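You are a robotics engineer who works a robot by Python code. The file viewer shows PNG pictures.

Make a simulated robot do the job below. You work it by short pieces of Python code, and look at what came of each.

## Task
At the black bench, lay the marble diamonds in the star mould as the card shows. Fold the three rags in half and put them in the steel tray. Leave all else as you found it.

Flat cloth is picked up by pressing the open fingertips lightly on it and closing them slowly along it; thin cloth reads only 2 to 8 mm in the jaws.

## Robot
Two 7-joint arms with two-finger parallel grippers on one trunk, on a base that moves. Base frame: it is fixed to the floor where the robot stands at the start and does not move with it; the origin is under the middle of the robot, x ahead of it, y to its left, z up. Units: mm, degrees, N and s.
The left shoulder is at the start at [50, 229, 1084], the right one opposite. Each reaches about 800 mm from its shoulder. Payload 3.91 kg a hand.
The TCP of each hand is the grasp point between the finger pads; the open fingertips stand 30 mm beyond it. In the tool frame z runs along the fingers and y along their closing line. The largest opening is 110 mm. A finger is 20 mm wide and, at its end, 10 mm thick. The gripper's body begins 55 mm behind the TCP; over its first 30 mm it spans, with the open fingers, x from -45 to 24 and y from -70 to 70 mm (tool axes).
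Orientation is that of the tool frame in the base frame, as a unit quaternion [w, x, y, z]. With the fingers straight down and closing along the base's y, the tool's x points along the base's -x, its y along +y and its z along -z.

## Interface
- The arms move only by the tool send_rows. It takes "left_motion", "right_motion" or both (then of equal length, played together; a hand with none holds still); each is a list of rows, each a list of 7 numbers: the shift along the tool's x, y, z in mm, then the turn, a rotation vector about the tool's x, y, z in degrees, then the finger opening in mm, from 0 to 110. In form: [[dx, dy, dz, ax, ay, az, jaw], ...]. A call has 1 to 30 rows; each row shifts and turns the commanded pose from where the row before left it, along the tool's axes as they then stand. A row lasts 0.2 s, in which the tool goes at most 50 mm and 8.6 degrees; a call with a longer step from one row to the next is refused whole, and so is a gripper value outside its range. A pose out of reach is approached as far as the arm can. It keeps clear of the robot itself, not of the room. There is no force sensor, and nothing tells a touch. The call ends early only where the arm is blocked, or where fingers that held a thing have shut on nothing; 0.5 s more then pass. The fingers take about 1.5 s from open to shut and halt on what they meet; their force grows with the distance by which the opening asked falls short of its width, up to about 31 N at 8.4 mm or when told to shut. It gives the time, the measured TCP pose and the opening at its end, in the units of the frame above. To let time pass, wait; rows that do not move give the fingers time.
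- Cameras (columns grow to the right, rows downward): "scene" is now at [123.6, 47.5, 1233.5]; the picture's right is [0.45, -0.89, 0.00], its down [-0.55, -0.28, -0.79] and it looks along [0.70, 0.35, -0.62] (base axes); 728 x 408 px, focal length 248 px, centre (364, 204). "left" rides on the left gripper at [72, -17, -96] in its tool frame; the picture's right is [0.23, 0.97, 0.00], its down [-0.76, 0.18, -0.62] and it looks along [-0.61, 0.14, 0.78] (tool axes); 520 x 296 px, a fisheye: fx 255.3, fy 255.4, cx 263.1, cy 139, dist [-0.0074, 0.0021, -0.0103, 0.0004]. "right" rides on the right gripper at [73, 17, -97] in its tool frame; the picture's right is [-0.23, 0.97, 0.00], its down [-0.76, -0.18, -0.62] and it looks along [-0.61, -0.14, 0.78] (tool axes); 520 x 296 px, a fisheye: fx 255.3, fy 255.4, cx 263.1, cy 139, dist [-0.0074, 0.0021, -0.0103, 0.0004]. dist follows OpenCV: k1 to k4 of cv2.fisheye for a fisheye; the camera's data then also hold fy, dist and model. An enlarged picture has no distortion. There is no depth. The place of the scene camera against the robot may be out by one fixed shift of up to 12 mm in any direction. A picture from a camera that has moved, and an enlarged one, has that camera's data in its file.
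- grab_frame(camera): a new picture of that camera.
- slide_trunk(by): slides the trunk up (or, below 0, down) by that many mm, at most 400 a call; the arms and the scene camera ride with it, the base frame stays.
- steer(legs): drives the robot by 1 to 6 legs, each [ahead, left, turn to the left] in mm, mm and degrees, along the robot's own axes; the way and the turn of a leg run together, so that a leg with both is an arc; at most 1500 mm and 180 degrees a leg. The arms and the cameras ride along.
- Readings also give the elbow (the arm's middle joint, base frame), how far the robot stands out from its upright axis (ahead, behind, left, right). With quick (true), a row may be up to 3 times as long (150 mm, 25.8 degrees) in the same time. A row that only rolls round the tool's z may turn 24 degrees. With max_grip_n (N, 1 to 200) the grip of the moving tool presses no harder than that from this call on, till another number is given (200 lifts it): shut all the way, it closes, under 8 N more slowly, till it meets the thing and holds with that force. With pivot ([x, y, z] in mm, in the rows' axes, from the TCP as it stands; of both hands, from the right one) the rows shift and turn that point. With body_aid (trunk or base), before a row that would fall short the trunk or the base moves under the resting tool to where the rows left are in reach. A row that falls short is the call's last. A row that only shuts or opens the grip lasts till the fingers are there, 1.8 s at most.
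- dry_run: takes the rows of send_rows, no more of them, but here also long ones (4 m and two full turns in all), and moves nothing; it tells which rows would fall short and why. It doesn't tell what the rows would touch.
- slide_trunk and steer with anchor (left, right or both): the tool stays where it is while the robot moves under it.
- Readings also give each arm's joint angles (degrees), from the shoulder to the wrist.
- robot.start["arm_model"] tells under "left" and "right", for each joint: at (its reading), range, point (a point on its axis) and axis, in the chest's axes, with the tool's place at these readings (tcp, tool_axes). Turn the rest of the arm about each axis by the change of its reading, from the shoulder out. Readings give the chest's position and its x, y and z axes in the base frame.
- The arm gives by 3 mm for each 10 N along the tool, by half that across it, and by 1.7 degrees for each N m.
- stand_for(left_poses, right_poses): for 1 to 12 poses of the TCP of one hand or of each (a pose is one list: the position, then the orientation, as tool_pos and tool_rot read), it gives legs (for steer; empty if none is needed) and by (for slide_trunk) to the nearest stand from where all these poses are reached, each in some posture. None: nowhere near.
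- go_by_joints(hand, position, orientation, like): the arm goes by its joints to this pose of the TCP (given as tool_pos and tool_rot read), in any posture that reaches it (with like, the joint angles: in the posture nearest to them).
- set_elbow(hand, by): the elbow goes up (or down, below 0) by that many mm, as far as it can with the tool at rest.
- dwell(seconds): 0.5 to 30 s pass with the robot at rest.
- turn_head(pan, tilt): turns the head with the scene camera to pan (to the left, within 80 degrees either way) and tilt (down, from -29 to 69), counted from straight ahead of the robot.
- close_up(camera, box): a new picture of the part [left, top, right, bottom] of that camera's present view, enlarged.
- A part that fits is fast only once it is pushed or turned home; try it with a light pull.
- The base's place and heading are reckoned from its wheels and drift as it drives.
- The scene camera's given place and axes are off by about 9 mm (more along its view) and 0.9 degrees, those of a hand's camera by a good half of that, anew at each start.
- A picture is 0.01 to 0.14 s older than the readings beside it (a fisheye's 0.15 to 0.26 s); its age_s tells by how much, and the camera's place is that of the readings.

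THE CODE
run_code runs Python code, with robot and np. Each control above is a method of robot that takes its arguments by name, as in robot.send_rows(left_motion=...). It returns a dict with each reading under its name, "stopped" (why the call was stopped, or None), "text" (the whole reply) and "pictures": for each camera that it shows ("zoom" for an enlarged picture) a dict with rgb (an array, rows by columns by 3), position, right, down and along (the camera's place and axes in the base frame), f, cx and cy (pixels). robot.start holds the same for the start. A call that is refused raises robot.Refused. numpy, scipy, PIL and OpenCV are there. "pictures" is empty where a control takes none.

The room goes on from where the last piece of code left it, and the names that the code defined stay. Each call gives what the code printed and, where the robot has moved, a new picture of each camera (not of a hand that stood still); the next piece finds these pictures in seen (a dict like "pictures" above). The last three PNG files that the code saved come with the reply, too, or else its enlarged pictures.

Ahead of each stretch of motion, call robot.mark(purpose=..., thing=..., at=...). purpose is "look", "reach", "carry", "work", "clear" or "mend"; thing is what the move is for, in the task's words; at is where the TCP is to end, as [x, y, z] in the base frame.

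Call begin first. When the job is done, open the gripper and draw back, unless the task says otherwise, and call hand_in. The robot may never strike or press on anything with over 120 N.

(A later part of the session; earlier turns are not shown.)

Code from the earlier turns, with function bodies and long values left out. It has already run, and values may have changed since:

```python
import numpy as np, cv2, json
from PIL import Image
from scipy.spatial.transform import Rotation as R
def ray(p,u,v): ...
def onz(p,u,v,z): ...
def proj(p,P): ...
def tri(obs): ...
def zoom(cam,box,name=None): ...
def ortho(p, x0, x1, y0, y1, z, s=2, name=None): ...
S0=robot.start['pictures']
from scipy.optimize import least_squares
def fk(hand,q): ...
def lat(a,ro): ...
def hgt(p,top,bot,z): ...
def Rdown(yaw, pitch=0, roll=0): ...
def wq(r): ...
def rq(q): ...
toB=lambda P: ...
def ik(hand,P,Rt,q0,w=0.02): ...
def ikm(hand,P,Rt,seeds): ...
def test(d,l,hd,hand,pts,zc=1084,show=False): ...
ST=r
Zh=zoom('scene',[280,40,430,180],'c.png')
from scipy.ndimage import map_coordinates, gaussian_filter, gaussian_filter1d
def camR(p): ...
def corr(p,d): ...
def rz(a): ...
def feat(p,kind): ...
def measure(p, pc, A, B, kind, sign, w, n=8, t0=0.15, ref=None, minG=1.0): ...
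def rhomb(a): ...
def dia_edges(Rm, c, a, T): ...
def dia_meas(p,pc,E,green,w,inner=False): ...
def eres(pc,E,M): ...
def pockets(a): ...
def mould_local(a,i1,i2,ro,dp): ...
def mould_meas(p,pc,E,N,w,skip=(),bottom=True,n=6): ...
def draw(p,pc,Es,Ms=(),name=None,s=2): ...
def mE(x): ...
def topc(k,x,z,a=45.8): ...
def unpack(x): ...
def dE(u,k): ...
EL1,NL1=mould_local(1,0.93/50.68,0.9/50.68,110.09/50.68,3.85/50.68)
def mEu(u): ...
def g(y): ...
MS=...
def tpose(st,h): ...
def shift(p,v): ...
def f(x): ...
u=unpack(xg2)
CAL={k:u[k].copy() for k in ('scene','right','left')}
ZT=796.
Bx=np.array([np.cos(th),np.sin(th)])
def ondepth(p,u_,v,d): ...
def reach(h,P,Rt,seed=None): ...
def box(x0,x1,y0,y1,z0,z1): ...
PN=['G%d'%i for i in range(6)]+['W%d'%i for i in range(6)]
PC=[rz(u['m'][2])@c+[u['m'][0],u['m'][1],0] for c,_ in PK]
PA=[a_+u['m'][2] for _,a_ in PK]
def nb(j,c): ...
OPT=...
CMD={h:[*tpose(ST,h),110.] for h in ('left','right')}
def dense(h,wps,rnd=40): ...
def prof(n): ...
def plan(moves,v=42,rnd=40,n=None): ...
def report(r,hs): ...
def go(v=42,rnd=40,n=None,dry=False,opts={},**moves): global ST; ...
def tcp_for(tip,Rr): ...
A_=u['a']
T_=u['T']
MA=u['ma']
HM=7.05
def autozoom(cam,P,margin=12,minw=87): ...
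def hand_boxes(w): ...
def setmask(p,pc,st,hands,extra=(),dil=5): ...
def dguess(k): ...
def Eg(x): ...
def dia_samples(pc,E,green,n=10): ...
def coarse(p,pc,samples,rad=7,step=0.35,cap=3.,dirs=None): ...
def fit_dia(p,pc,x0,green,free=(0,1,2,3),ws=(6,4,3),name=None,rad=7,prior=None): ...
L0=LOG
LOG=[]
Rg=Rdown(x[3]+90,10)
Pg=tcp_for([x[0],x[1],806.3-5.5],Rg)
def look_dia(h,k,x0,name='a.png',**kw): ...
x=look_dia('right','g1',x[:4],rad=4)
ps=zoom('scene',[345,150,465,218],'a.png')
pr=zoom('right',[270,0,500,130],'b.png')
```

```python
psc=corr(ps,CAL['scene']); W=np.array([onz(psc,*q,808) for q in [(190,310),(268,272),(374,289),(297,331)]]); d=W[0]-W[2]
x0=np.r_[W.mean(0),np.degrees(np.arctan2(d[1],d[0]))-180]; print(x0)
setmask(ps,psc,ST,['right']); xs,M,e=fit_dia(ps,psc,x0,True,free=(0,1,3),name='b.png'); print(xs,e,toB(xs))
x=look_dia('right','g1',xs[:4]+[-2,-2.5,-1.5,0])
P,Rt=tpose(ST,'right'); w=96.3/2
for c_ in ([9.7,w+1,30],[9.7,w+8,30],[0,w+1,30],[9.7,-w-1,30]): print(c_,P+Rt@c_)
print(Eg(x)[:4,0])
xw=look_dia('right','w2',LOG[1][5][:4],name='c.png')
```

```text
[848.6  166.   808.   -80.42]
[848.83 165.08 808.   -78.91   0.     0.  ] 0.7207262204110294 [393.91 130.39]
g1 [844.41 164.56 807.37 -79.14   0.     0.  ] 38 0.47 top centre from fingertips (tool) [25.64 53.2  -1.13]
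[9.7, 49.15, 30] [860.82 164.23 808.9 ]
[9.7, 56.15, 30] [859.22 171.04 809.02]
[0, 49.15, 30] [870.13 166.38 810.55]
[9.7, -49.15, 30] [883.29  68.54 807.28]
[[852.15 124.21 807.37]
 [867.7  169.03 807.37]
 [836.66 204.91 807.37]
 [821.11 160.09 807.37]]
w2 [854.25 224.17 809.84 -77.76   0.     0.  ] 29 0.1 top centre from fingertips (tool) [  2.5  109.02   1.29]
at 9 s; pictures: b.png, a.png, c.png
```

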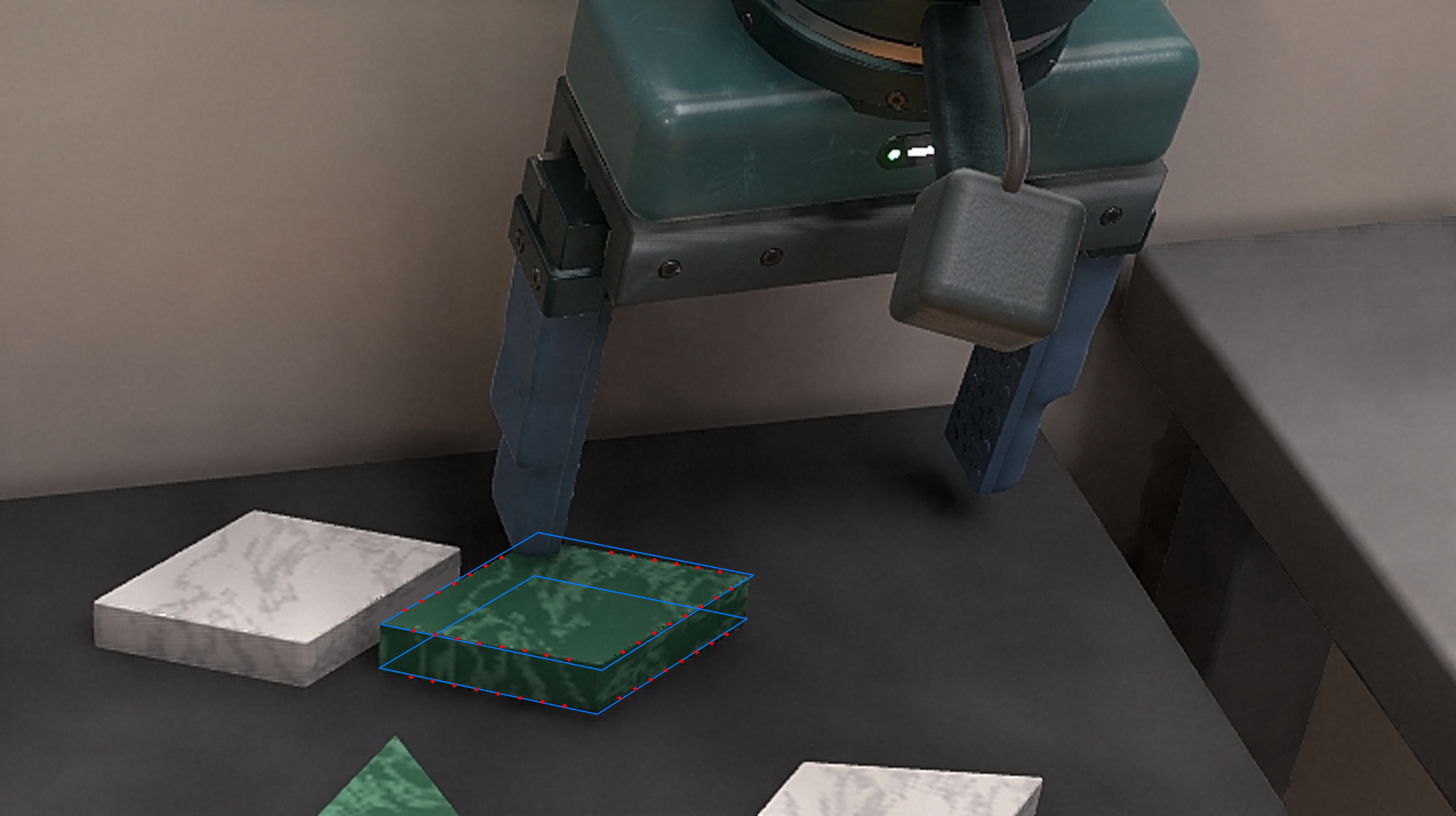

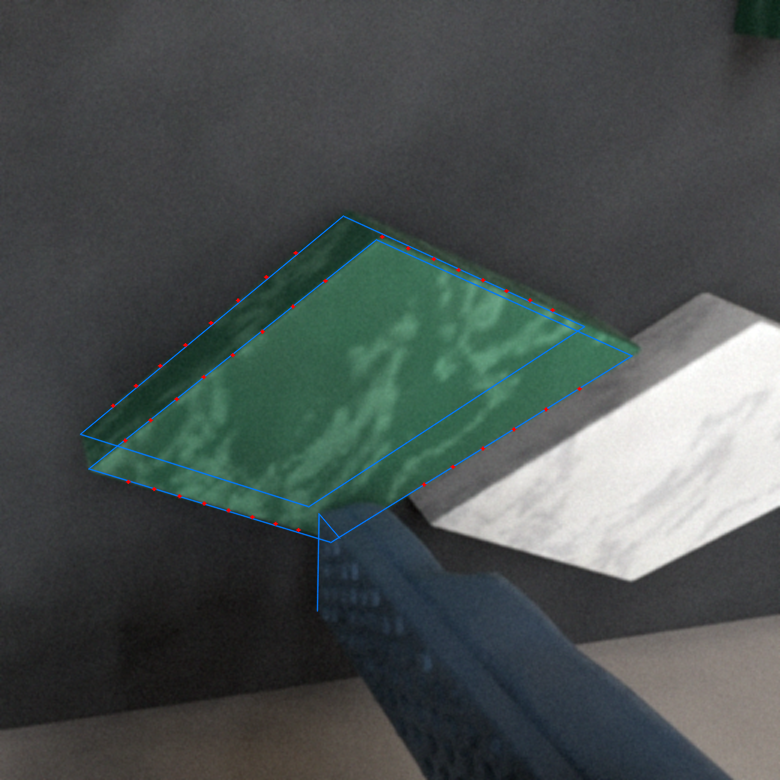

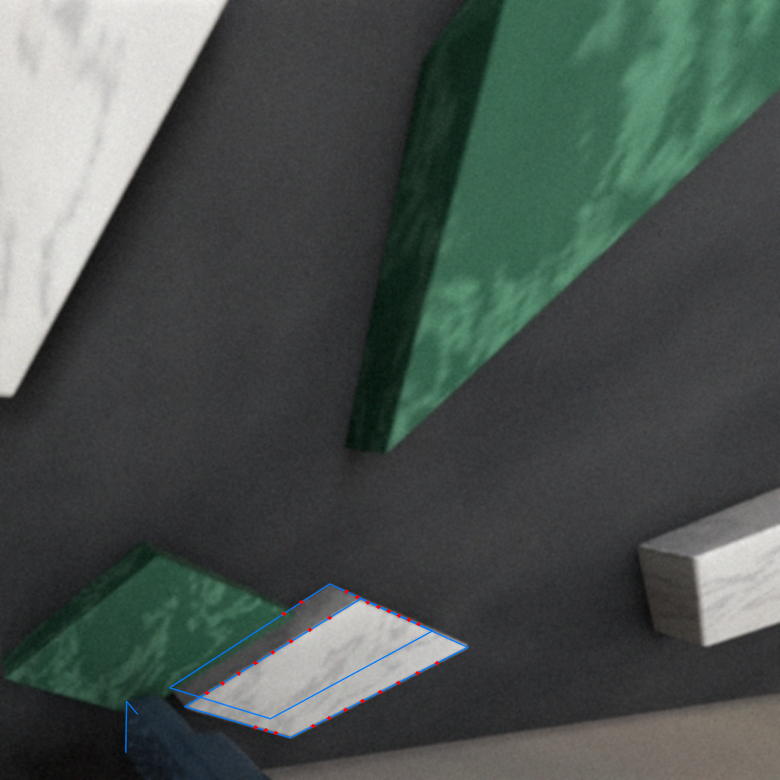

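```python
h,st,p,k,_,x_=LOG[-2]; pc=corr(p,CAL['right'])
x6,M,e=fit_dia(p,pc,x_,True,free=range(6),rad=0,ws=(8,6,4,3,3),name='a.png'); print(x6,e)
Rd=R.from_rotvec(np.radians([x6[4],x6[5],0])).as_matrix()
for c_ in ([9.7,49.15,30],[9.7,56,30]): print('tip above top face',(P+Rt@c_-x6[:3])@Rd[:,2])
OPT['g1']=('R',[(-1,-109,0)])
def search(OPT,filled=(),ly0=0,nR=4,first=None,width=30000):
    beam={(frozenset(filled),frozenset(),ly0):(0,[])}
    for step in range(len(OPT)):
        nx={}
        for (fp,ud,ly),(cost,path) in beam.items():
            if step==nR and nR: ly=0
            for k,(h,ops) in OPT.items():
                if k in ud or (h=='R')!=(step<nR) or (step==0 and first and k!=first): continue
                for c,yw,mc in ops:
                    for j in (range(6) if k[0]=='g' else range(6,12)):
                        if j in fp or (h=='L' and j in (10,)): continue
                        d=sum(n in fp for n in nb(j,c))
                        if d and mc: continue
                        py=round(float(((PA[j]+(30*c if c else 90))+100)%180-100),1)
                        cs_=cost+(100 if d else 0)+0.3*(abs(yw-ly)+abs(py-yw))+(15 if py<-70 and h=='L' else 0)+(25 if h=='L' and j in(9,11) else 0)
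                        key=(fp|{j},ud|{k},py)
                        if key not in nx or nx[key][0]>cs_: nx[key]=(cs_,path+[(k,c,yw,PN[j],py,d)])
        beam=dict(sorted(nx.items(),key=lambda t:t[1][0])[:width])
    for key,(c_,p_) in list(beam.items())[:2]:
        print(c_); [print('  ',x) for x in p_]
search(OPT,first='g1',ly0=-109)
print(reach('right',[845,164.5,831],Rdown(-109).as_matrix(),[85,0,-90,40,-90,85,-60]))
```

```text
[845.24 164.35 806.29 -78.13   1.78   2.77] 0.2543079237764557
tip above top face 3.363380476590414
tip above top face 3.1935978217914363
563.74
   ('g1', -1, -109, 'G5', -81.1, 0)
   ('w2', 0, 12.6, 'W3', 38.9, 0)
   ('g2', 1, 25, 'G3', 38.9, 0)
   ('w1', 1, -36.2, 'W4', 38.9, 0)
   ('g5', -1, 5.6, 'G1', 38.9, 0)
   ('w4', -1, 62.9, 'W5', 38.9, 0)
   ('w3', -1, 58.5, 'W1', -21.1, 0)
   ('w6', 1, -43.9, 'W0', -21.1, 0)
   ('g4', -1, -25.2, 'G0', -21.1, 2)
   ('w5', 1, -56.1, 'W2', -81.1, 0)
   ('g6', 1, -56.4, 'G2', -21.1, 2)
   ('g3', -1, -20.8, 'G4', 38.9, 2)
570.88
   ('g1', -1, -109, 'G1', 38.9, 0)
   ('w2', 0, 12.6, 'W3', 38.9, 0)
   ('g2', 1, 25, 'G5', -21.1, 0)
   ('w1', 1, -36.2, 'W4', 38.9, 0)
   ('g4', 1, 34.8, 'G3', 38.9, 0)
   ('w3', -1, 58.5, 'W5', 38.9, 0)
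   ('g5', -1, 5.6, 'G4', 38.9, 2)
   ('w4', -1, 62.9, 'W1', -21.1, 0)
   ('w6', 1, -43.9, 'W0', -21.1, 0)
   ('g3', -1, -20.8, 'G0', -21.1, 2)
   ('w5', 1, -56.1, 'W2', -81.1, 0)
   ('g6', 1, -56.4, 'G2', -21.1, 2)
(array([ 84.76,  -0.62, -93.73,  29.21, -89.36,  83.64, -40.79]), np.float64(0.003413177398428281), np.float64(22.378826961509407))
at 9 s; pictures: a.png
```

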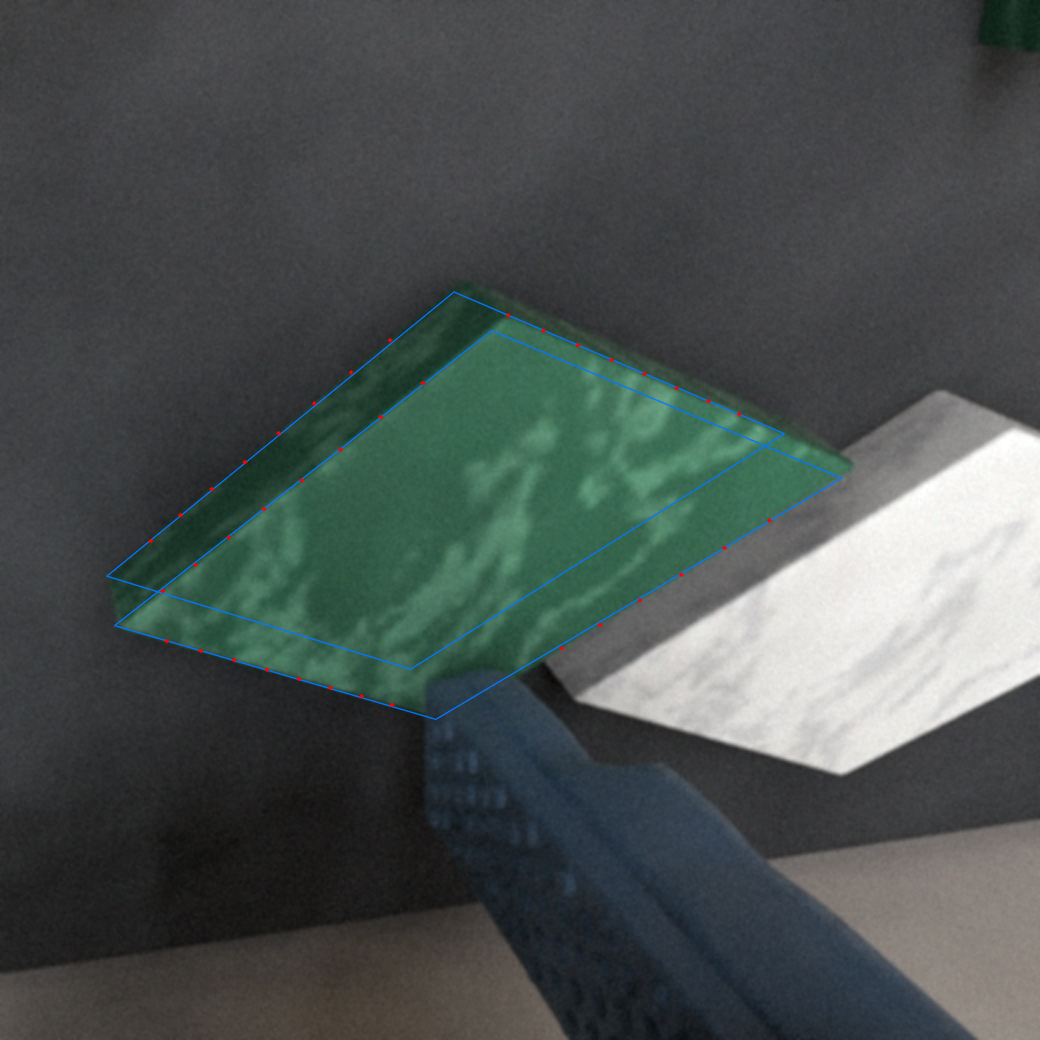

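```python
P,Rt=tpose(ST,'right'); prc=corr(pr,CAL['right'])
CAMT={'right':(Rt.T@(prc['position']-P),Rt.T@camR(prc))}
Pl,Rl=tpose(robot.start,'left'); plc=corr(S0['left'],CAL['left']); CAMT['left']=(Rl.T@(plc['position']-Pl),Rl.T@camR(plc))
print(CAMT['right'][0],CAMT['left'][0])
def cambox(h): return box(-17,17,-17,17,-30,2)@CAMT[h][1].T+CAMT[h][0]
draw(ps,psc,[cambox('right')@Rt.T+P],name='a.png',s=1.5)
P2,R2=tpose(MS and dict(right_tool_pos=[678.4,248.9,1038.0],right_tool_rot=[-0.002,-0.003,1.0,-0.004]),'right')
draw(Zh,corr(Zh,CAL['scene']),[cambox('right')@R2.T+P2],name='b.png',s=1.5)
def wallgap(h,P,Rt,w):
    Rt=Rt.as_matrix() if isinstance(Rt,R) else Rt
    parts={'body':box(-23,23,-60,60,-100,-54),'mid':box(-45,0,-28,28,-90,-54),'cam':cambox(h),'fing':box(-13,13,-w/2-18,w/2+18,-60,-30)}
    out={k:round(473-max(toB(v) [0] for v in b.reshape(-1,3)@Rt.T+P)) for k,b in parts.items()}
    out['wrist']=round(473-toB(P+Rt@[0,0,-190])[0]-65); return out
for pt in (0,-5,-8,-10):
    Rg=Rdown(-109,pt); print(pt,wallgap('right',tcp_for([845,164.5,801],Rg),Rg,54))
```

```text
[ 68.04  10.34 -88.77] [  80.81  -15.55 -107.19]
0 {'body': 19, 'mid': 58, 'cam': 8, 'fing': 37, 'wrist': 18}
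-5 {'body': 23, 'mid': 62, 'cam': 14, 'fing': 40, 'wrist': 27}
-8 {'body': 25, 'mid': 64, 'cam': 17, 'fing': 41, 'wrist': 32}
-10 {'body': 26, 'mid': 65, 'cam': 20, 'fing': 42, 'wrist': 36}
at 9 s; pictures: a.png, b.png
```

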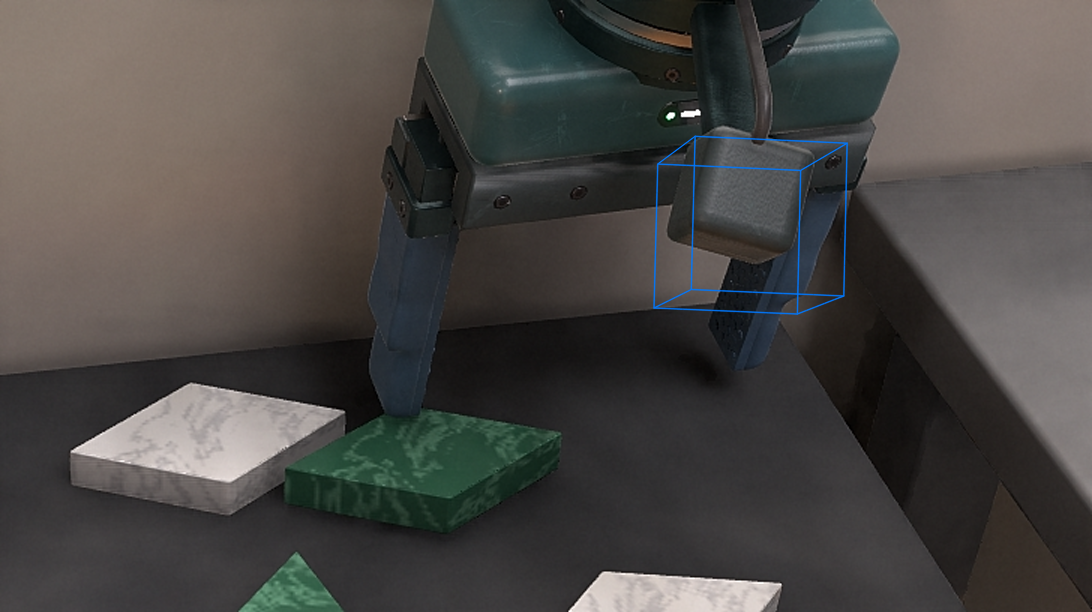

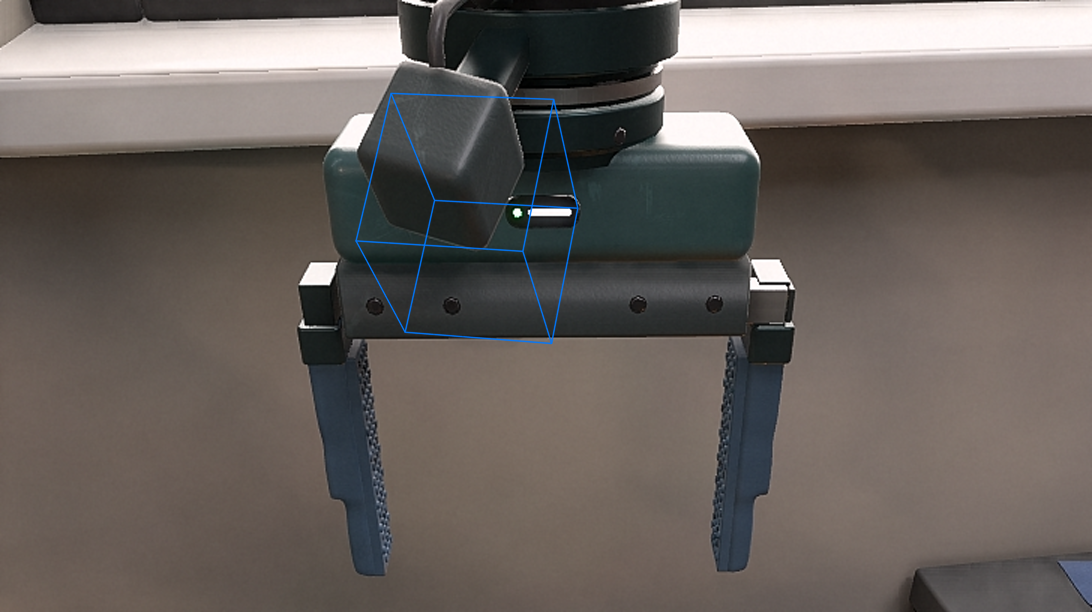

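```python
NOM={h:(tpose(robot.start,h)[1].T@(S0[h]['position']-tpose(robot.start,h)[0]),tpose(robot.start,h)[1].T@camR(S0[h])) for h in ('left','right')}
def cambox(h): return box(-15,15,-15,15,-27,1)@NOM[h][1].T+NOM[h][0]
def pathgap(h,wps,rnd=40):
    at,L=dense(h,wps,rnd); g={}; sill=99
    for s in np.linspace(0,L,60):
        P,Rt,j=at(s); w=wallgap(h,P,Rt,j)
        for k in w: g[k]=min(g.get(k,999),w[k])
        sill=min(sill,max(w['wrist']-48,1092-((P+Rt@[0,0,-190])[2]+44)))
    g['sill']=round(sill); return g
u['d']['g1']=np.array([848.,166,-79.])
Rg=Rdown(-109,-10); Ph=tcp_for([845.5,164,807+11],Rg)
P0=CMD['right'][0]; R0=CMD['right'][1]
w1_=[(P0+[0,0,24],R0,96)]
wps=[(P0+[0,0,24],R0,96),(np.array([830,140,862.]),Rdown(-50,0),70),(Ph,Rg,56)]
print(pathgap('right',wps,15))
go(right=wps,rnd=15,dry=True)
```

```text
{'body': 26, 'mid': 21, 'cam': 16, 'fing': 41, 'wrist': 25, 'sill': -4}
19 every row is in reach
at 9 s; pictures: scene
```

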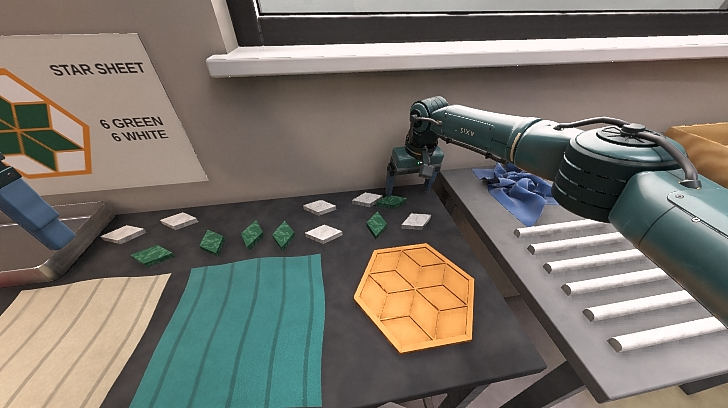

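```python
wps=[(P0+[-2,0,20],R0,96),(np.array([826,140,851.]),Rdown(-50,0),70),(Ph,Rg,56)]
print(pathgap('right',wps,15))
robot.mark(purpose='mend',thing='green marble diamond',at=[float(v) for v in Ph])
r=go(right=wps,rnd=8)
def dia_meas(p,pc,E,green,w,inner=False):
    up=E[0,0]-E[4,0]; out=[]
    for i in range(4):
        mid=E[i].mean(0); t=E[i,1]-E[i,0]; nin=np.cross(up,t); nin/=np.linalg.norm(nin)
        v=pc['position']-mid; fv=-(v@nin)/np.linalg.norm(v); vis=fv>0
        a_,b_=proj(pc,E[i]); c_=proj(pc,E[i+4].mean(0)); tt=(b_-a_)/np.linalg.norm(b_-a_); wp=abs(tt[0]*(c_-a_)[1]-tt[1]*(c_-a_)[0])
        k=i+4 if vis else i
        if not vis or wp>5:
            out+=[(k,*x) for x in measure(p,pc,E[k,0],E[k,1],'G' if green else 'L',+1,min(w,wp*0.6) if vis else w,ref=nin,n=10,t0=0.1)]
        if vis and inner and wp>5:
            out+=[(i,*x) for x in measure(p,pc,E[i,0],E[i,1],'L',+1,min(w,wp*0.6,4),ref=nin,n=10,t0=0.1)]
    return np.array(out).reshape(-1,7)
x=look_dia('right','g1',[845.5,164,806.5,-79])
```

```text
{'body': 26, 'mid': 21, 'cam': 16, 'fing': 41, 'wrist': 25, 'sill': 7}
right at [843.1 159.6 847.6] err [-0.7   0.53  0.06] rot err [ 0.11 -0.05 -0.21] w 55.8 q [ 87.  10. -96.  45. -81.  75. -37.] chest [218.1, 235.8, 1086.7]
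g1 [843.94 163.57 807.96 -78.59   0.     0.  ] 48 0.2 top centre from fingertips (tool) [-3.   -0.52  9.73]
at 14 s; pictures: scene, right, a.png
```

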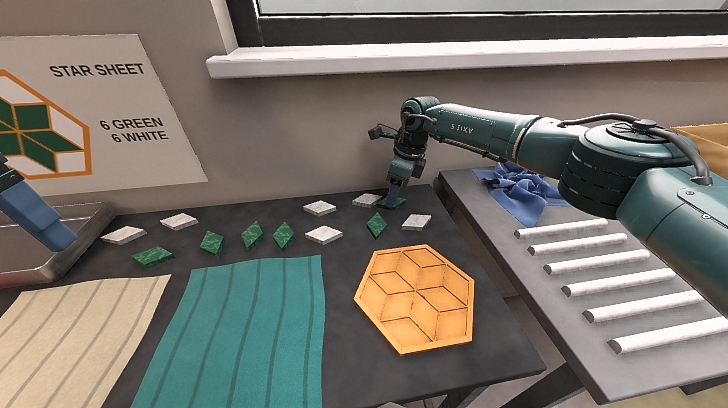

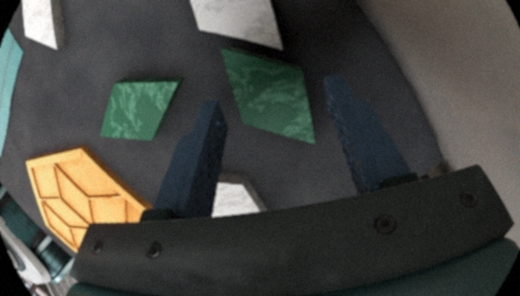

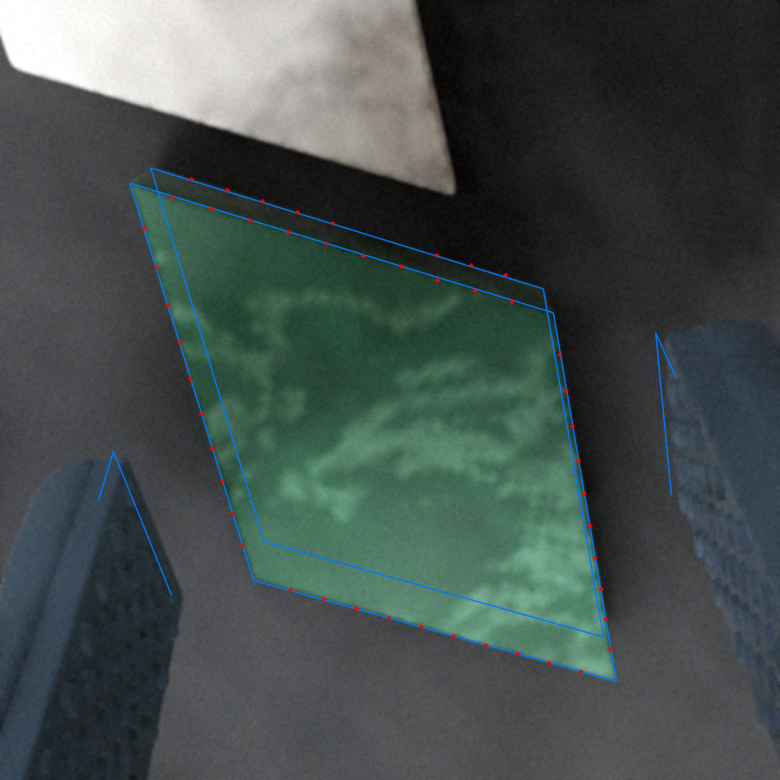

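```python
def err(h): 
    P,Rt=tpose(ST,h); return P-CMD[h][0],Rt@CMD[h][1].T
def grip(h,w,force=None):
    global ST
    ST=robot.send_rows(**{h+'_motion':[[0,0,0,0,0,0,w]]},**({'max_grip_n':force} if force else {})); CMD[h][2]=w; report(ST,[h])
Rg=Rdown(x[3]-30,-10); Pg=tcp_for([x[0],x[1],x[2]-5.5],Rg)-err('right')[0]
robot.mark(purpose='reach',thing='green marble diamond',at=[float(v) for v in Pg])
go(right=[(Pg,Rg,56)],v=8)
grip('right',0,20)
x=look_dia('right','g1',x[:4],rad=3)
```

```text
right at [842.9 158.9 832. ] err [-0.09  0.79  0.05] rot err [ 0.1  -0.1  -0.04] w 55.8 q [ 86.  10. -96.  44. -82.  74. -38.] chest [218.1, 235.7, 1086.7]
right at [842.9 158.8 831.9] err [-0.09  0.69 -0.05] rot err [ 0.19 -0.04 -0.03] w 40.2 q [ 86.  10. -96.  44. -82.  74. -38.] chest [218.1, 235.7, 1086.7]
g1 [845.32 163.32 808.2  -78.47   0.     0.  ] 34 0.2 top centre from fingertips (tool) [ 0.78  0.87 -5.78]
at 16 s; pictures: scene, right, a.png
```

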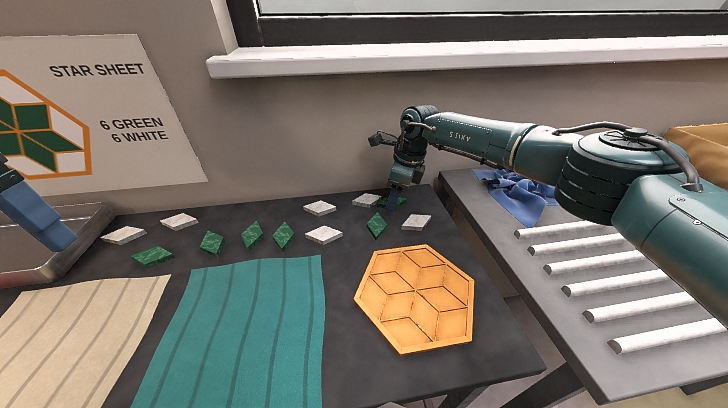

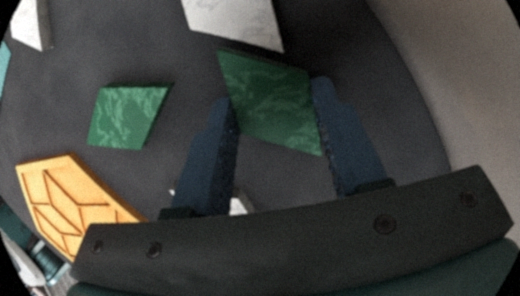

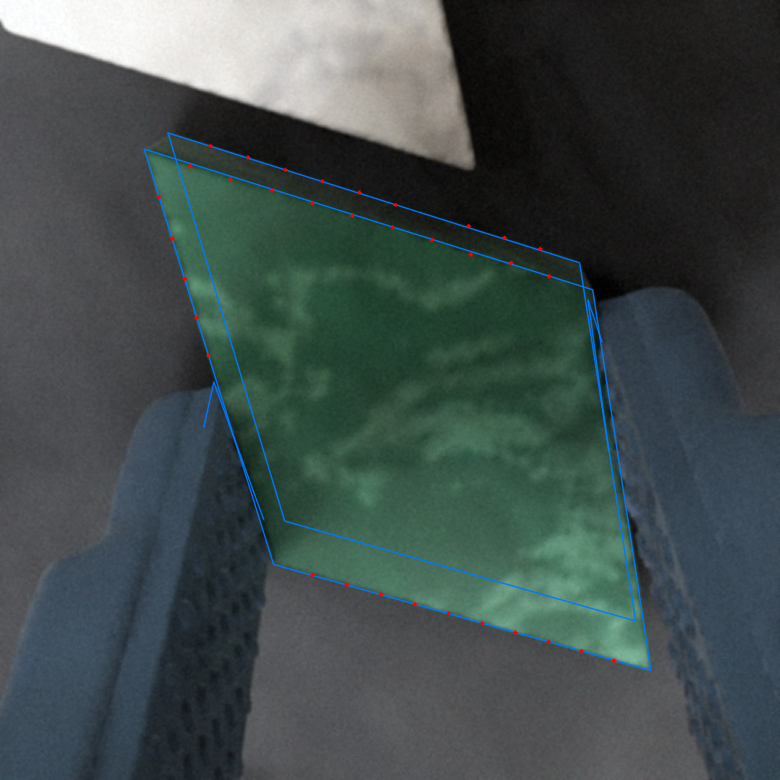

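```python
def Rof(x): return R.from_rotvec(np.radians([x[4],x[5],0])).as_matrix()@rz(x[3])
def xof(c,Rm):
    n=Rm[:,2]; ax=np.cross([0,0,1],n); s=np.linalg.norm(ax); rv=ax/s*np.arcsin(s) if s>1e-9 else np.zeros(3)
    Y=R.from_rotvec(-rv).as_matrix()@Rm; return np.r_[c,np.degrees(np.arctan2(Y[1,0],Y[0,0])),np.degrees(rv[:2])]
HELD={}
def sethold(h,x):
    P,Rt=tpose(ST,h); HELD[h]=(Rt.T@(x[:3]-P),Rt.T@Rof(x))
def heldx(h,P=None,Rt=None):
    if P is None: P,Rt=tpose(ST,h)
    return xof(P+Rt@HELD[h][0],Rt@HELD[h][1])
def tool_for(h,c,yaw,near):
    best=None
    for a_ in (yaw,yaw+180):
        Rt=rz(a_)@HELD[h][1].T; d=R.from_matrix(Rt@Rdown(near).as_matrix().T).magnitude()
        if best is None or d<best[0]: best=(d,np.array(c)-Rt@HELD[h][0],Rt)
    return best[1],best[2]
sethold('right',x)
j=5; Pt,Rt_=tool_for('right',[PC[j][0]-2,PC[j][1]-1.5,ZT+HM+8+T_],PA[j],-81)
P0,R0,_=CMD['right']
wps=[(P0+[0,0,23],R0,0),(P0+[-50,-10,36],R0,0),(Pt+[25,5,14],Rt_,0),(Pt,Rt_,0)]
print(pathgap('right',[(a,b,41) for a,b,c in wps],15))
robot.mark(purpose='carry',thing='green marble diamond to the star mould',at=[float(v) for v in Pt-[0,0,12]])
r=go(right=wps,rnd=15,v=36)
```

```text
{'body': 27, 'mid': 65, 'cam': 17, 'fing': 52, 'wrist': 36, 'sill': 3}
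right at [628.3 103.6 846.9] err [-0.61  0.79  0.08] rot err [ 0.15 -0.05 -0.07] w 40.2 q [  90.   45. -100.  112.  -88.   72.  -32.] chest [218.1, 235.6, 1084.6]
at 18 s; pictures: scene, right
```

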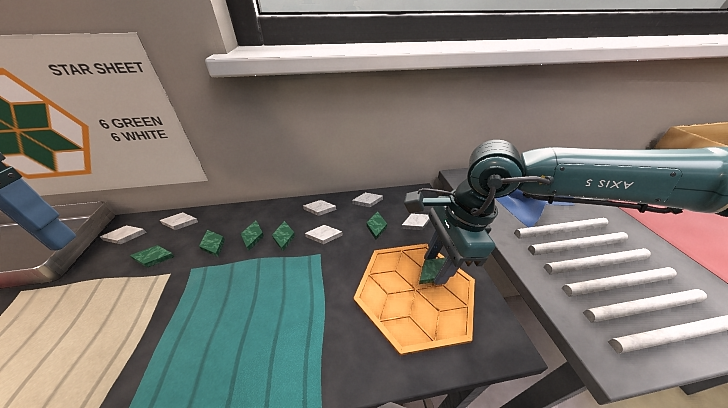

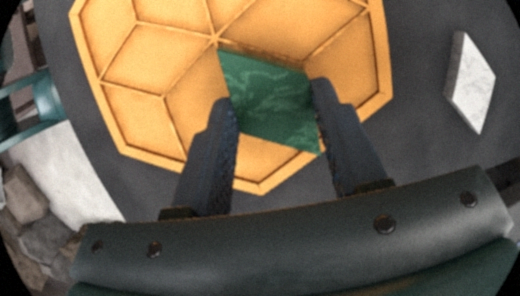

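```python
def feat(p,kind):
    key='_f'+kind
    if key not in p:
        im=p['rgb'].astype(float)
        f={'L':lambda:im.mean(2),'G':lambda:im[...,1]-0.5*(im[...,0]+im[...,2]),'O':lambda:im[...,0]-im[...,2],'B':lambda:im[...,2]}[kind]()
        p[key]=gaussian_filter(f,0.7)
    return p[key]
def dia_meas(p,pc,E,green,w,inner=False):
    up=E[0,0]-E[4,0]; out=[]
    for i in range(4):
        mid=E[i].mean(0); t=E[i,1]-E[i,0]; nin=np.cross(up,t); nin/=np.linalg.norm(nin)
        v=pc['position']-mid; fv=-(v@nin)/np.linalg.norm(v); vis=fv>0
        a_,b_=proj(pc,E[i]); c_=proj(pc,E[i+4].mean(0)); tt=(b_-a_)/np.linalg.norm(b_-a_); wp=abs(tt[0]*(c_-a_)[1]-tt[1]*(c_-a_)[0])
        k=i+4 if vis else i
        if not vis or wp>5:
            out+=[(k,*x) for x in measure(p,pc,E[k,0],E[k,1],'G' if green else 'B',+1,min(w,wp*0.6) if vis else w,ref=nin,n=12,t0=0.07)]
        if vis and inner and wp>5:
            out+=[(i,*x) for x in measure(p,pc,E[i,0],E[i,1],'L',+1,min(w,wp*0.6,4),ref=nin,n=12,t0=0.07)]
    return np.array(out).reshape(-1,7)
def mEx(m): Rm=Rof(m); return MA*EL1@Rm.T+m[:3],NL1@Rm.T
def mould_samples(pc,E,N):
    out=[]
    for k in list(range(48))+list(range(96,102)):
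        P=E[k,0]+np.linspace(.2,.8,4 if k<48 else 10)[:,None]*(E[k,1]-E[k,0]); out.append((P,E[k,1]-E[k,0],N[k],'L',-1 if k<48 else 1))
    return out
def fit_mould(ps_,m0,rad=6,ws=(5,3,2.5),free=range(6)):
    m=np.array(m0,float); free=list(free)
    if rad:
        p,pc=ps_[0]; best=None
        for dz in (-3,0,3):
            mm=m.copy(); d=mm[:3]-pc['position']; mm[:3]+=d*dz/d[2]
            dv,sc=coarse(p,pc,mould_samples(pc,*mEx(mm)),rad,0.4); mm[:3]+=dv
            if best is None or sc>best[0]: best=(sc,mm)
        m=best[1]
    for w in ws:
        E,N=mEx(m); Ms=[mould_meas(p,pc,E,N,w,bottom=False,n=8) for p,pc in ps_]
        def f(y):
            mm=m.copy(); mm[free]=y; E=mEx(mm)[0]; return np.concatenate([eres(pc,E,M) for (p,pc),M in zip(ps_,Ms)]+[(mm[4:]-np.array(m0)[4:])*0.5])
        s=least_squares(f,m[free],loss='cauchy' if w<=3 else 'soft_l1',f_scale=0.6); m[free]=s.x
    return m,Ms,np.median(abs(s.fun))
PLACED={}
def pocket(m,j):
    c,a_=pockets(MA)[j]; return m[:3]+Rof(m)@c,m[3]+a_
def placedE(m,skip=()):
    out=[]
    for j in PLACED:
        if j in skip: continue
        c,a_=pocket(m,j); out.append(dia_edges(rz(a_),c+[0,0,T_-3.96],A_+2,T_-3.9))
    return out
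def Ex(x): return dia_edges(Rof(x),x[:3],A_,T_)
MO={'right':np.array([600.7,143,803.05,8.86,0,0]),'left':np.array([603.,145,801.5,8.86,0,0])}
def align(h,k,j,rad=6):
    x0=heldx(h); p=autozoom(h,Ex(x0),margin=14); pc=corr(p,CAL[h]); setmask(p,pc,ST,[h],dil=3)
    x,M,e=fit_dia(p,pc,x0,k[0]=='g',free=range(6),rad=0,ws=(6,4,3),prior=[.3,.3,.3,.3,.6,.6]); 
    print('held',x,'change',x-x0,len(M),round(e,2)); sethold(h,x); print(' in tool',HELD[h][0]-[0,0,30])
    pm=zoom(h,[105,0,425,200]); pmc=corr(pm,CAL[h]); setmask(pm,pmc,ST,[h],[Ex(x)]+placedE(MO[h]),dil=4)
    m,Ms,e=fit_mould([(pm,pmc)],MO[h],rad); setmask(pm,pmc,ST,[h],[Ex(x)]+placedE(m),dil=3); setmask(p,pc,ST,[h],[Ex(x)]+placedE(m),dil=5)
    m,Ms,e=fit_mould([(pm,pmc),(p,pc)],m,0,ws=(3,2.5)); print('mould',m,[len(M_) for M_ in Ms],round(e,2)); MO[h]=m
    c,a_=pocket(m,j); bot=x[:3]-T_*Rof(x)[:,2]; dl=Rof(m).T@(bot-c)
    print('bottom centre from pocket (mould axes)',dl,'yaw off',round((x[3]-a_+90)%180-90,2),'tilt off',x[4:]-m[4:])
    im1=draw(p,pc,[Ex(x)],[M,Ms[1]],s=1.5); im2=draw(pm,pmc,[],[Ms[0]],s=1.5); Image.fromarray(np.hstack([im1,im2])).save('a.png')
    LOG.append((h,ST,p,k,M,x,pm,m)); return x,m
x,m=align('right','g1',5)
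```

```text
held [628.34 108.54 823.2  -50.93   0.96  -1.37] change [-0.07 -0.25 -0.01  0.28  0.81 -1.32] 42 0.13
 in tool [ 0.55  0.76 -5.8 ]
mould [597.59 144.9  802.64   8.92  -0.62  -0.14] [253, 32] 0.16
bottom centre from pocket (mould axes) [ 2.49 -1.54  8.03] yaw off 0.15 tilt off [ 1.58 -1.24]
at 18 s; pictures: a.png
```

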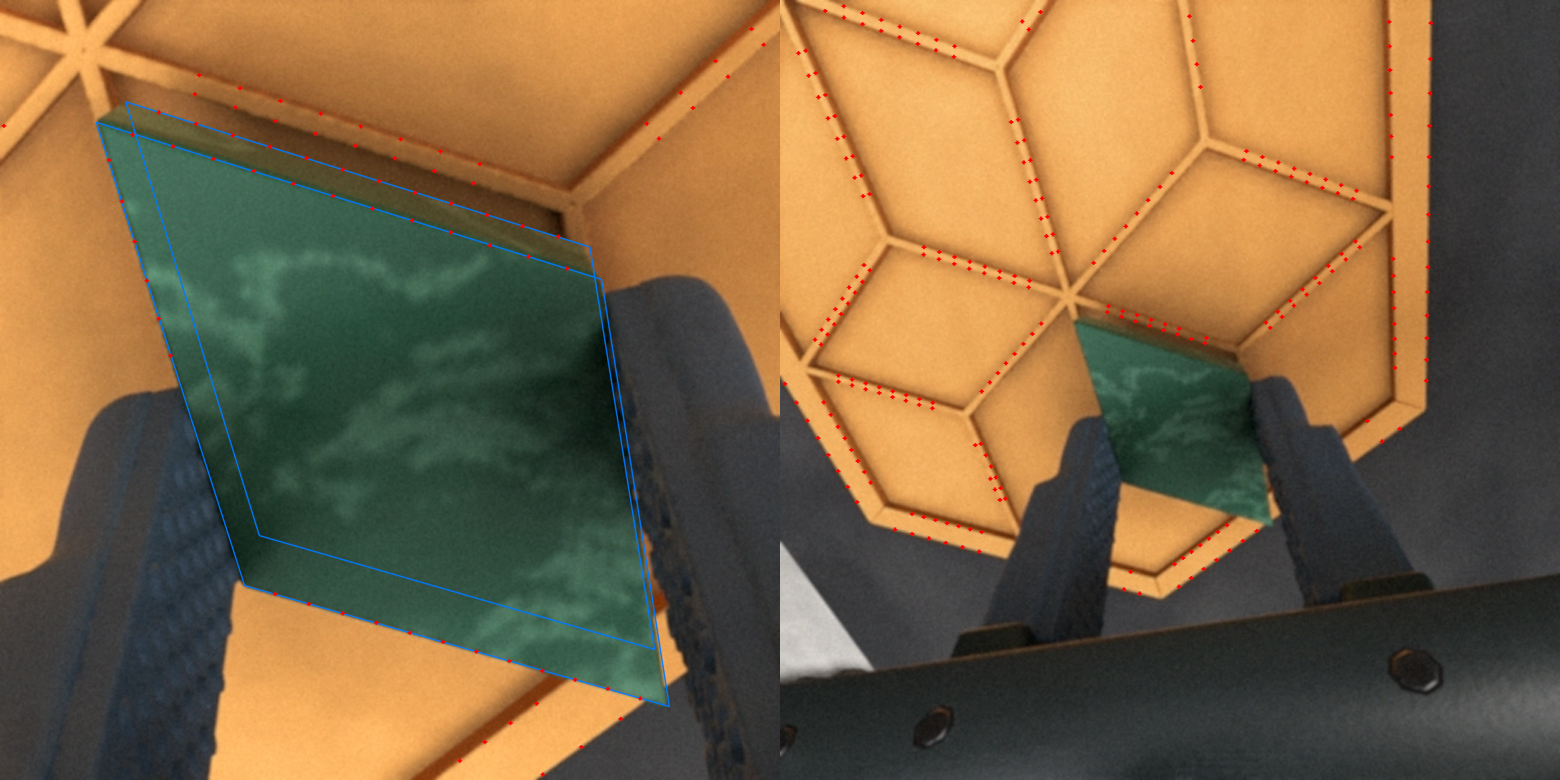

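```python
def align(h,k,j,rad=6,tw=4,quiet=False):
    x0=heldx(h); p=autozoom(h,Ex(x0),margin=14); pc=corr(p,CAL[h]); setmask(p,pc,ST,[h],dil=2)
    x,M,e=fit_dia(p,pc,x0,k[0]=='g',free=range(6),rad=0,ws=(6,4,3),prior=[.5,.5,.5,.5,tw,tw]); 
    print('held change',x-x0,len(M),round(e,2)); sethold(h,x); print(' in tool',HELD[h][0]-[0,0,30])
    pm=zoom(h,[105,0,425,200]); pmc=corr(pm,CAL[h]); setmask(pm,pmc,ST,[h],[Ex(x)]+placedE(MO[h]),dil=4)
    m,Ms,e=fit_mould([(pm,pmc)],MO[h],rad); setmask(pm,pmc,ST,[h],[Ex(x)]+placedE(m),dil=3); setmask(p,pc,ST,[h],[Ex(x)]+placedE(m),dil=5)
    m,Ms,e=fit_mould([(pm,pmc),(p,pc)],m,0,ws=(3,2.5)); print('mould',m,[len(M_) for M_ in Ms],round(e,2)); MO[h]=m
    c,a_=pocket(m,j); bot=x[:3]-T_*Rof(x)[:,2]; dl=Rof(m).T@(bot-c)
    print('bottom centre from pocket (mould axes)',dl,'yaw off',round((x[3]-a_+90)%180-90,2),'tilt off',x[4:]-m[4:])
    im1=draw(p,pc,[Ex(x)],[M,Ms[1]],s=1.3); im2=draw(pm,pmc,[],[Ms[0]],s=1.3); Image.fromarray(np.hstack([im1,im2])).save('a.png')
    LOG.append((h,ST,p,k,M,x,pm,m)); return x,m
def to_pocket(h,x,m,j,above,v=6,tilt=0.,**kw):
    c,a_=pocket(m,j); n=Rof(m)[:,2]; bot=x[:3]-T_*Rof(x)[:,2]
    dy=(a_-x[3]+90)%180-90; dR=R.from_rotvec(np.radians([tilt*(m[4]-x[4]),tilt*(m[5]-x[5]),dy])).as_matrix()
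    P,Rt=tpose(ST,h); Pn=c+n*above+dR@(P-bot)
    return go(**{h:[(CMD[h][0]+Pn-P,dR@CMD[h][1],CMD[h][2])]},v=v,**kw)
sethold('right',[l for l in LOG if len(l)==6][-1][5]) if False else None
HELD['right']=(lambda l:(tpose(l[1],'right')[1].T@(l[5][:3]-tpose(l[1],'right')[0]),tpose(l[1],'right')[1].T@Rof(l[5])))([l for l in LOG if len(l)==6][-1])
x,m=align('right','g1',5,rad=0)
to_pocket('right',x,m,5,1.5)
x,m=align('right','g1',5,rad=0)
```

```text
held change [-0.12 -0.23 -0.12  0.37  0.52 -1.53] 42 0.12
 in tool [ 0.55  0.71 -5.7 ]
mould [597.59 144.9  802.65   8.92  -0.61  -0.14] [254, 32] 0.16
bottom centre from pocket (mould axes) [ 2.48 -1.58  7.91] yaw off 0.24 tilt off [ 1.28 -1.44]
right at [625.6 104.4 840.4] err [-0.61  0.48  0.01] rot err [ 0.15 -0.05  0.17] w 40.2 q [  90.   45. -100.  113.  -89.   72.  -32.] chest [218.1, 235.6, 1084.6]
held change [-0.44 -0.02 -0.2  -0.03 -0.17  0.07] 43 0.12
 in tool [ 0.56  0.28 -5.49]
mould [597.63 145.33 801.96   8.94  -0.55  -0.15] [253, 29] 0.18
bottom centre from pocket (mould axes) [-0.65 -0.71  1.95] yaw off 0.19 tilt off [ 1.04 -1.36]
at 19 s; pictures: scene, right, a.png
```

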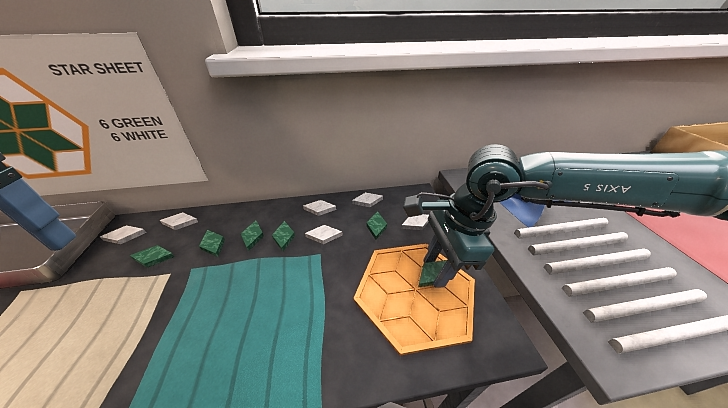

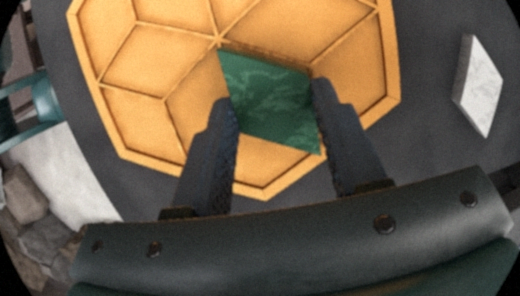

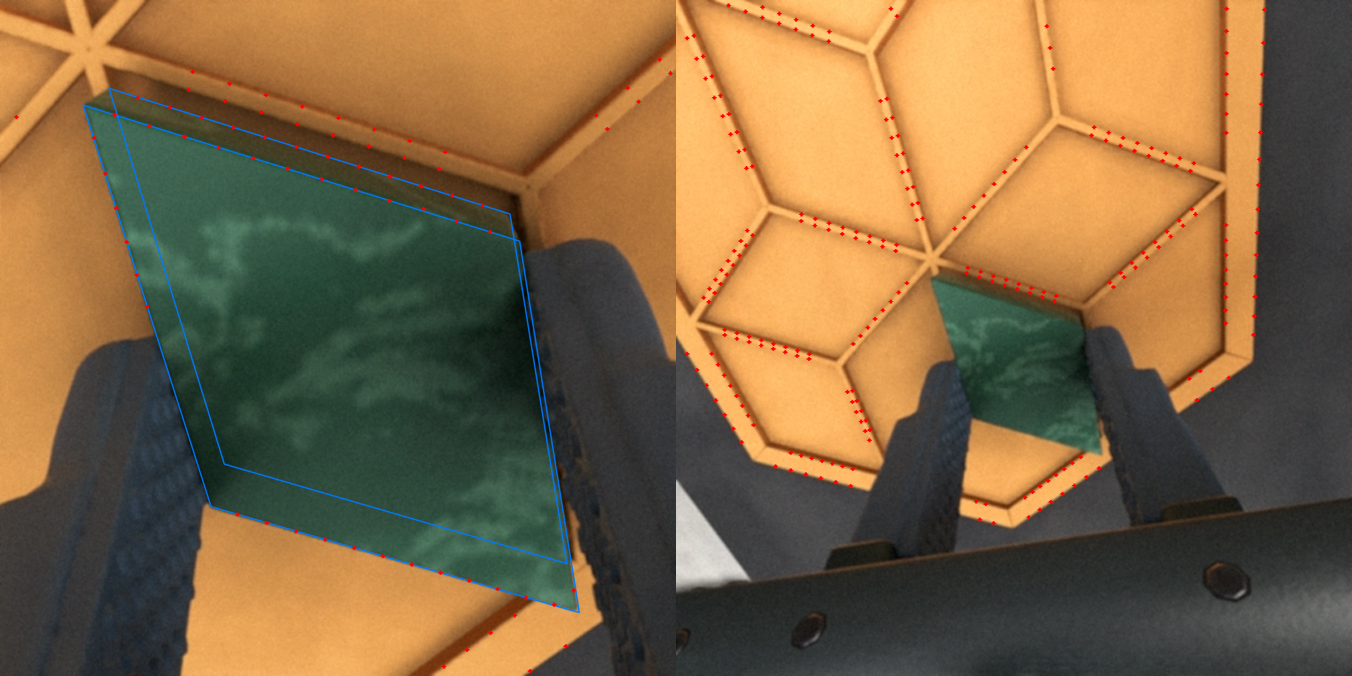

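```python
def into(h,x,m,j,levels,v=3,tilt=0.5,rnd=0.5):
    c,a_=pocket(m,j); n=Rof(m)[:,2]; bot=x[:3]-T_*Rof(x)[:,2]
    dy=(a_-x[3]+90)%180-90; dR=R.from_rotvec(np.radians([tilt*(m[4]-x[4]),tilt*(m[5]-x[5]),dy])).as_matrix()
    P,Rt=tpose(ST,h); Pp,Rm,jw=CMD[h]; rows=[]; R2=dR@Rm
    for a2 in levels:
        P2=CMD[h][0]+(c+n*a2+dR@(P-bot))-P
        rows.append([*map(float,Rm.T@(P2-Pp)),*map(float,np.degrees(R.from_matrix(Rm.T@R2).as_rotvec())),jw]); Pp,Rm=P2,R2
    return send(h,rows,[Pp,Rm,jw])
def send(h,rows,end,**kw):
    global ST
    ST=robot.send_rows(**{h+'_motion':rows},**kw); CMD[h]=end; report(ST,[h]); return ST
into('right',x,m,5,[1.6,0.8,-0.8,-2.3,-3.3])
x,m=align('right','g1',5,rad=0)
```

```text
right at [626.8 105.6 836.7] err [-0.37  0.61  1.53] rot err [ 0.14 -0.24 -0.16] w 40.2 q [  89.   44. -101.  112.  -89.   72.  -31.] chest [217.9, 235.6, 1084.7]
held change [ 0.08 -0.07 -0.5   0.21 -0.91  0.04] 41 0.22
 in tool [ 0.4   0.35 -5.01]
mould [598.77 144.88 803.66   8.9   -0.52  -0.31] [231, 15] 0.15
bottom centre from pocket (mould axes) [-0.6   0.43 -4.04] yaw off -0.07 tilt off [-0.43 -0.67]
at 20 s; pictures: scene, right, a.png
```

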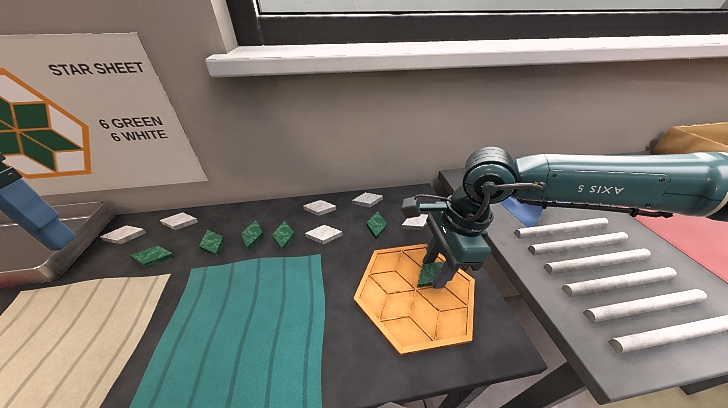

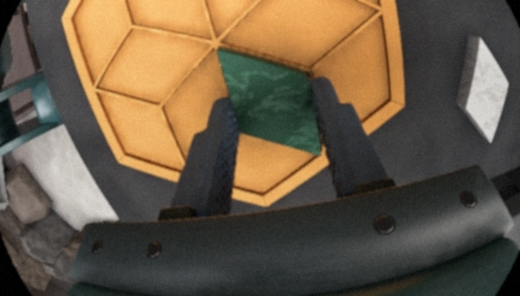

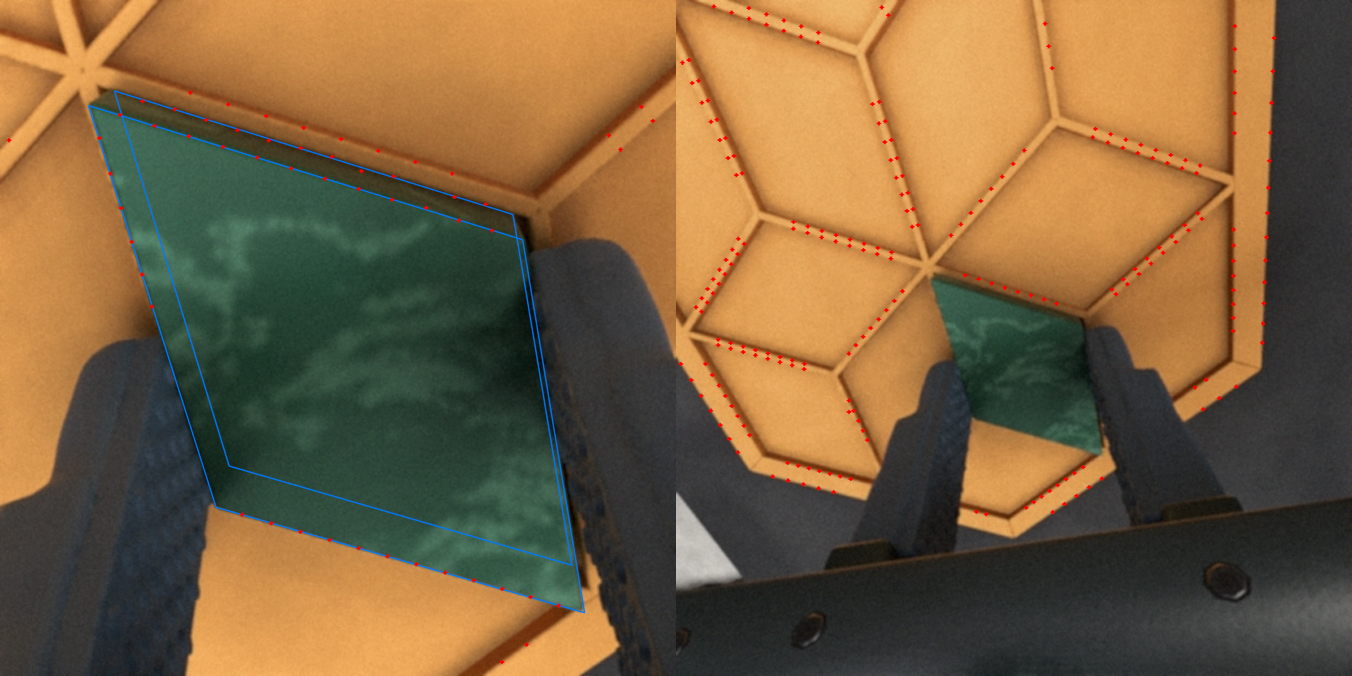

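```python
def release(h,w,j,k):
    robot.mark(purpose='clear',thing=('green' if k[0]=='g' else 'white')+' marble diamond',at=[float(v) for v in CMD[h][0]+[0,0,25]])
    grip(h,w); PLACED[j]=k
release('right',52,5,'g1')
xw=np.array([855.8,223.5,807.5,-77.3]); Rg=Rdown(xw[3]+90,10); Ph=tcp_for([xw[0],xw[1],xw[2]+12],Rg)
P0,R0,_=CMD['right']
wps=[(P0+[0,0,26],R0,52),(np.array([790,200,862.]),Rdown(0,8),90),(Ph,Rg,96)]
print(pathgap('right',wps,15))
robot.mark(purpose='reach',thing='white marble diamond',at=[float(v) for v in Ph-[0,0,17]])
go(right=wps,rnd=15)
x=look_dia('right','w2',xw)
def look_mould(name='b.png'):
    m0=np.r_[u['m'][:2],ZT+HM,u['m'][2],0,0]
    p=autozoom('scene',mEx(m0)[0],margin=4); Image.fromarray(p['rgb']).resize((1092,612),Image.BICUBIC).save(name); return p
pmz=look_mould()
```

```text
right at [626.4 105.7 834.7] err [-0.77  0.71 -0.47] rot err [-0.27 -0.18 -0.15] w 52.3 q [  89.   44. -101.  112.  -89.   72.  -31.] chest [218.0, 235.6, 1084.6]
{'body': 51, 'mid': 32, 'cam': 145, 'fing': 56, 'wrist': 36, 'sill': 8}
right at [850.1 222.7 849.1] err [-0.62  0.35  0.06] rot err [-0.09  0.18 -0.02] w 94.8 q [  88.   -2.  -98.   38.  -90.   75. -152.] chest [218.0, 235.7, 1083.8]
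w2 [855.12 223.83 808.95 -77.31   0.     0.  ] 72 0.1 top centre from fingertips (tool) [ 1.76  0.04 10.44]
at 25 s; pictures: scene, right, a.png, b.png
```

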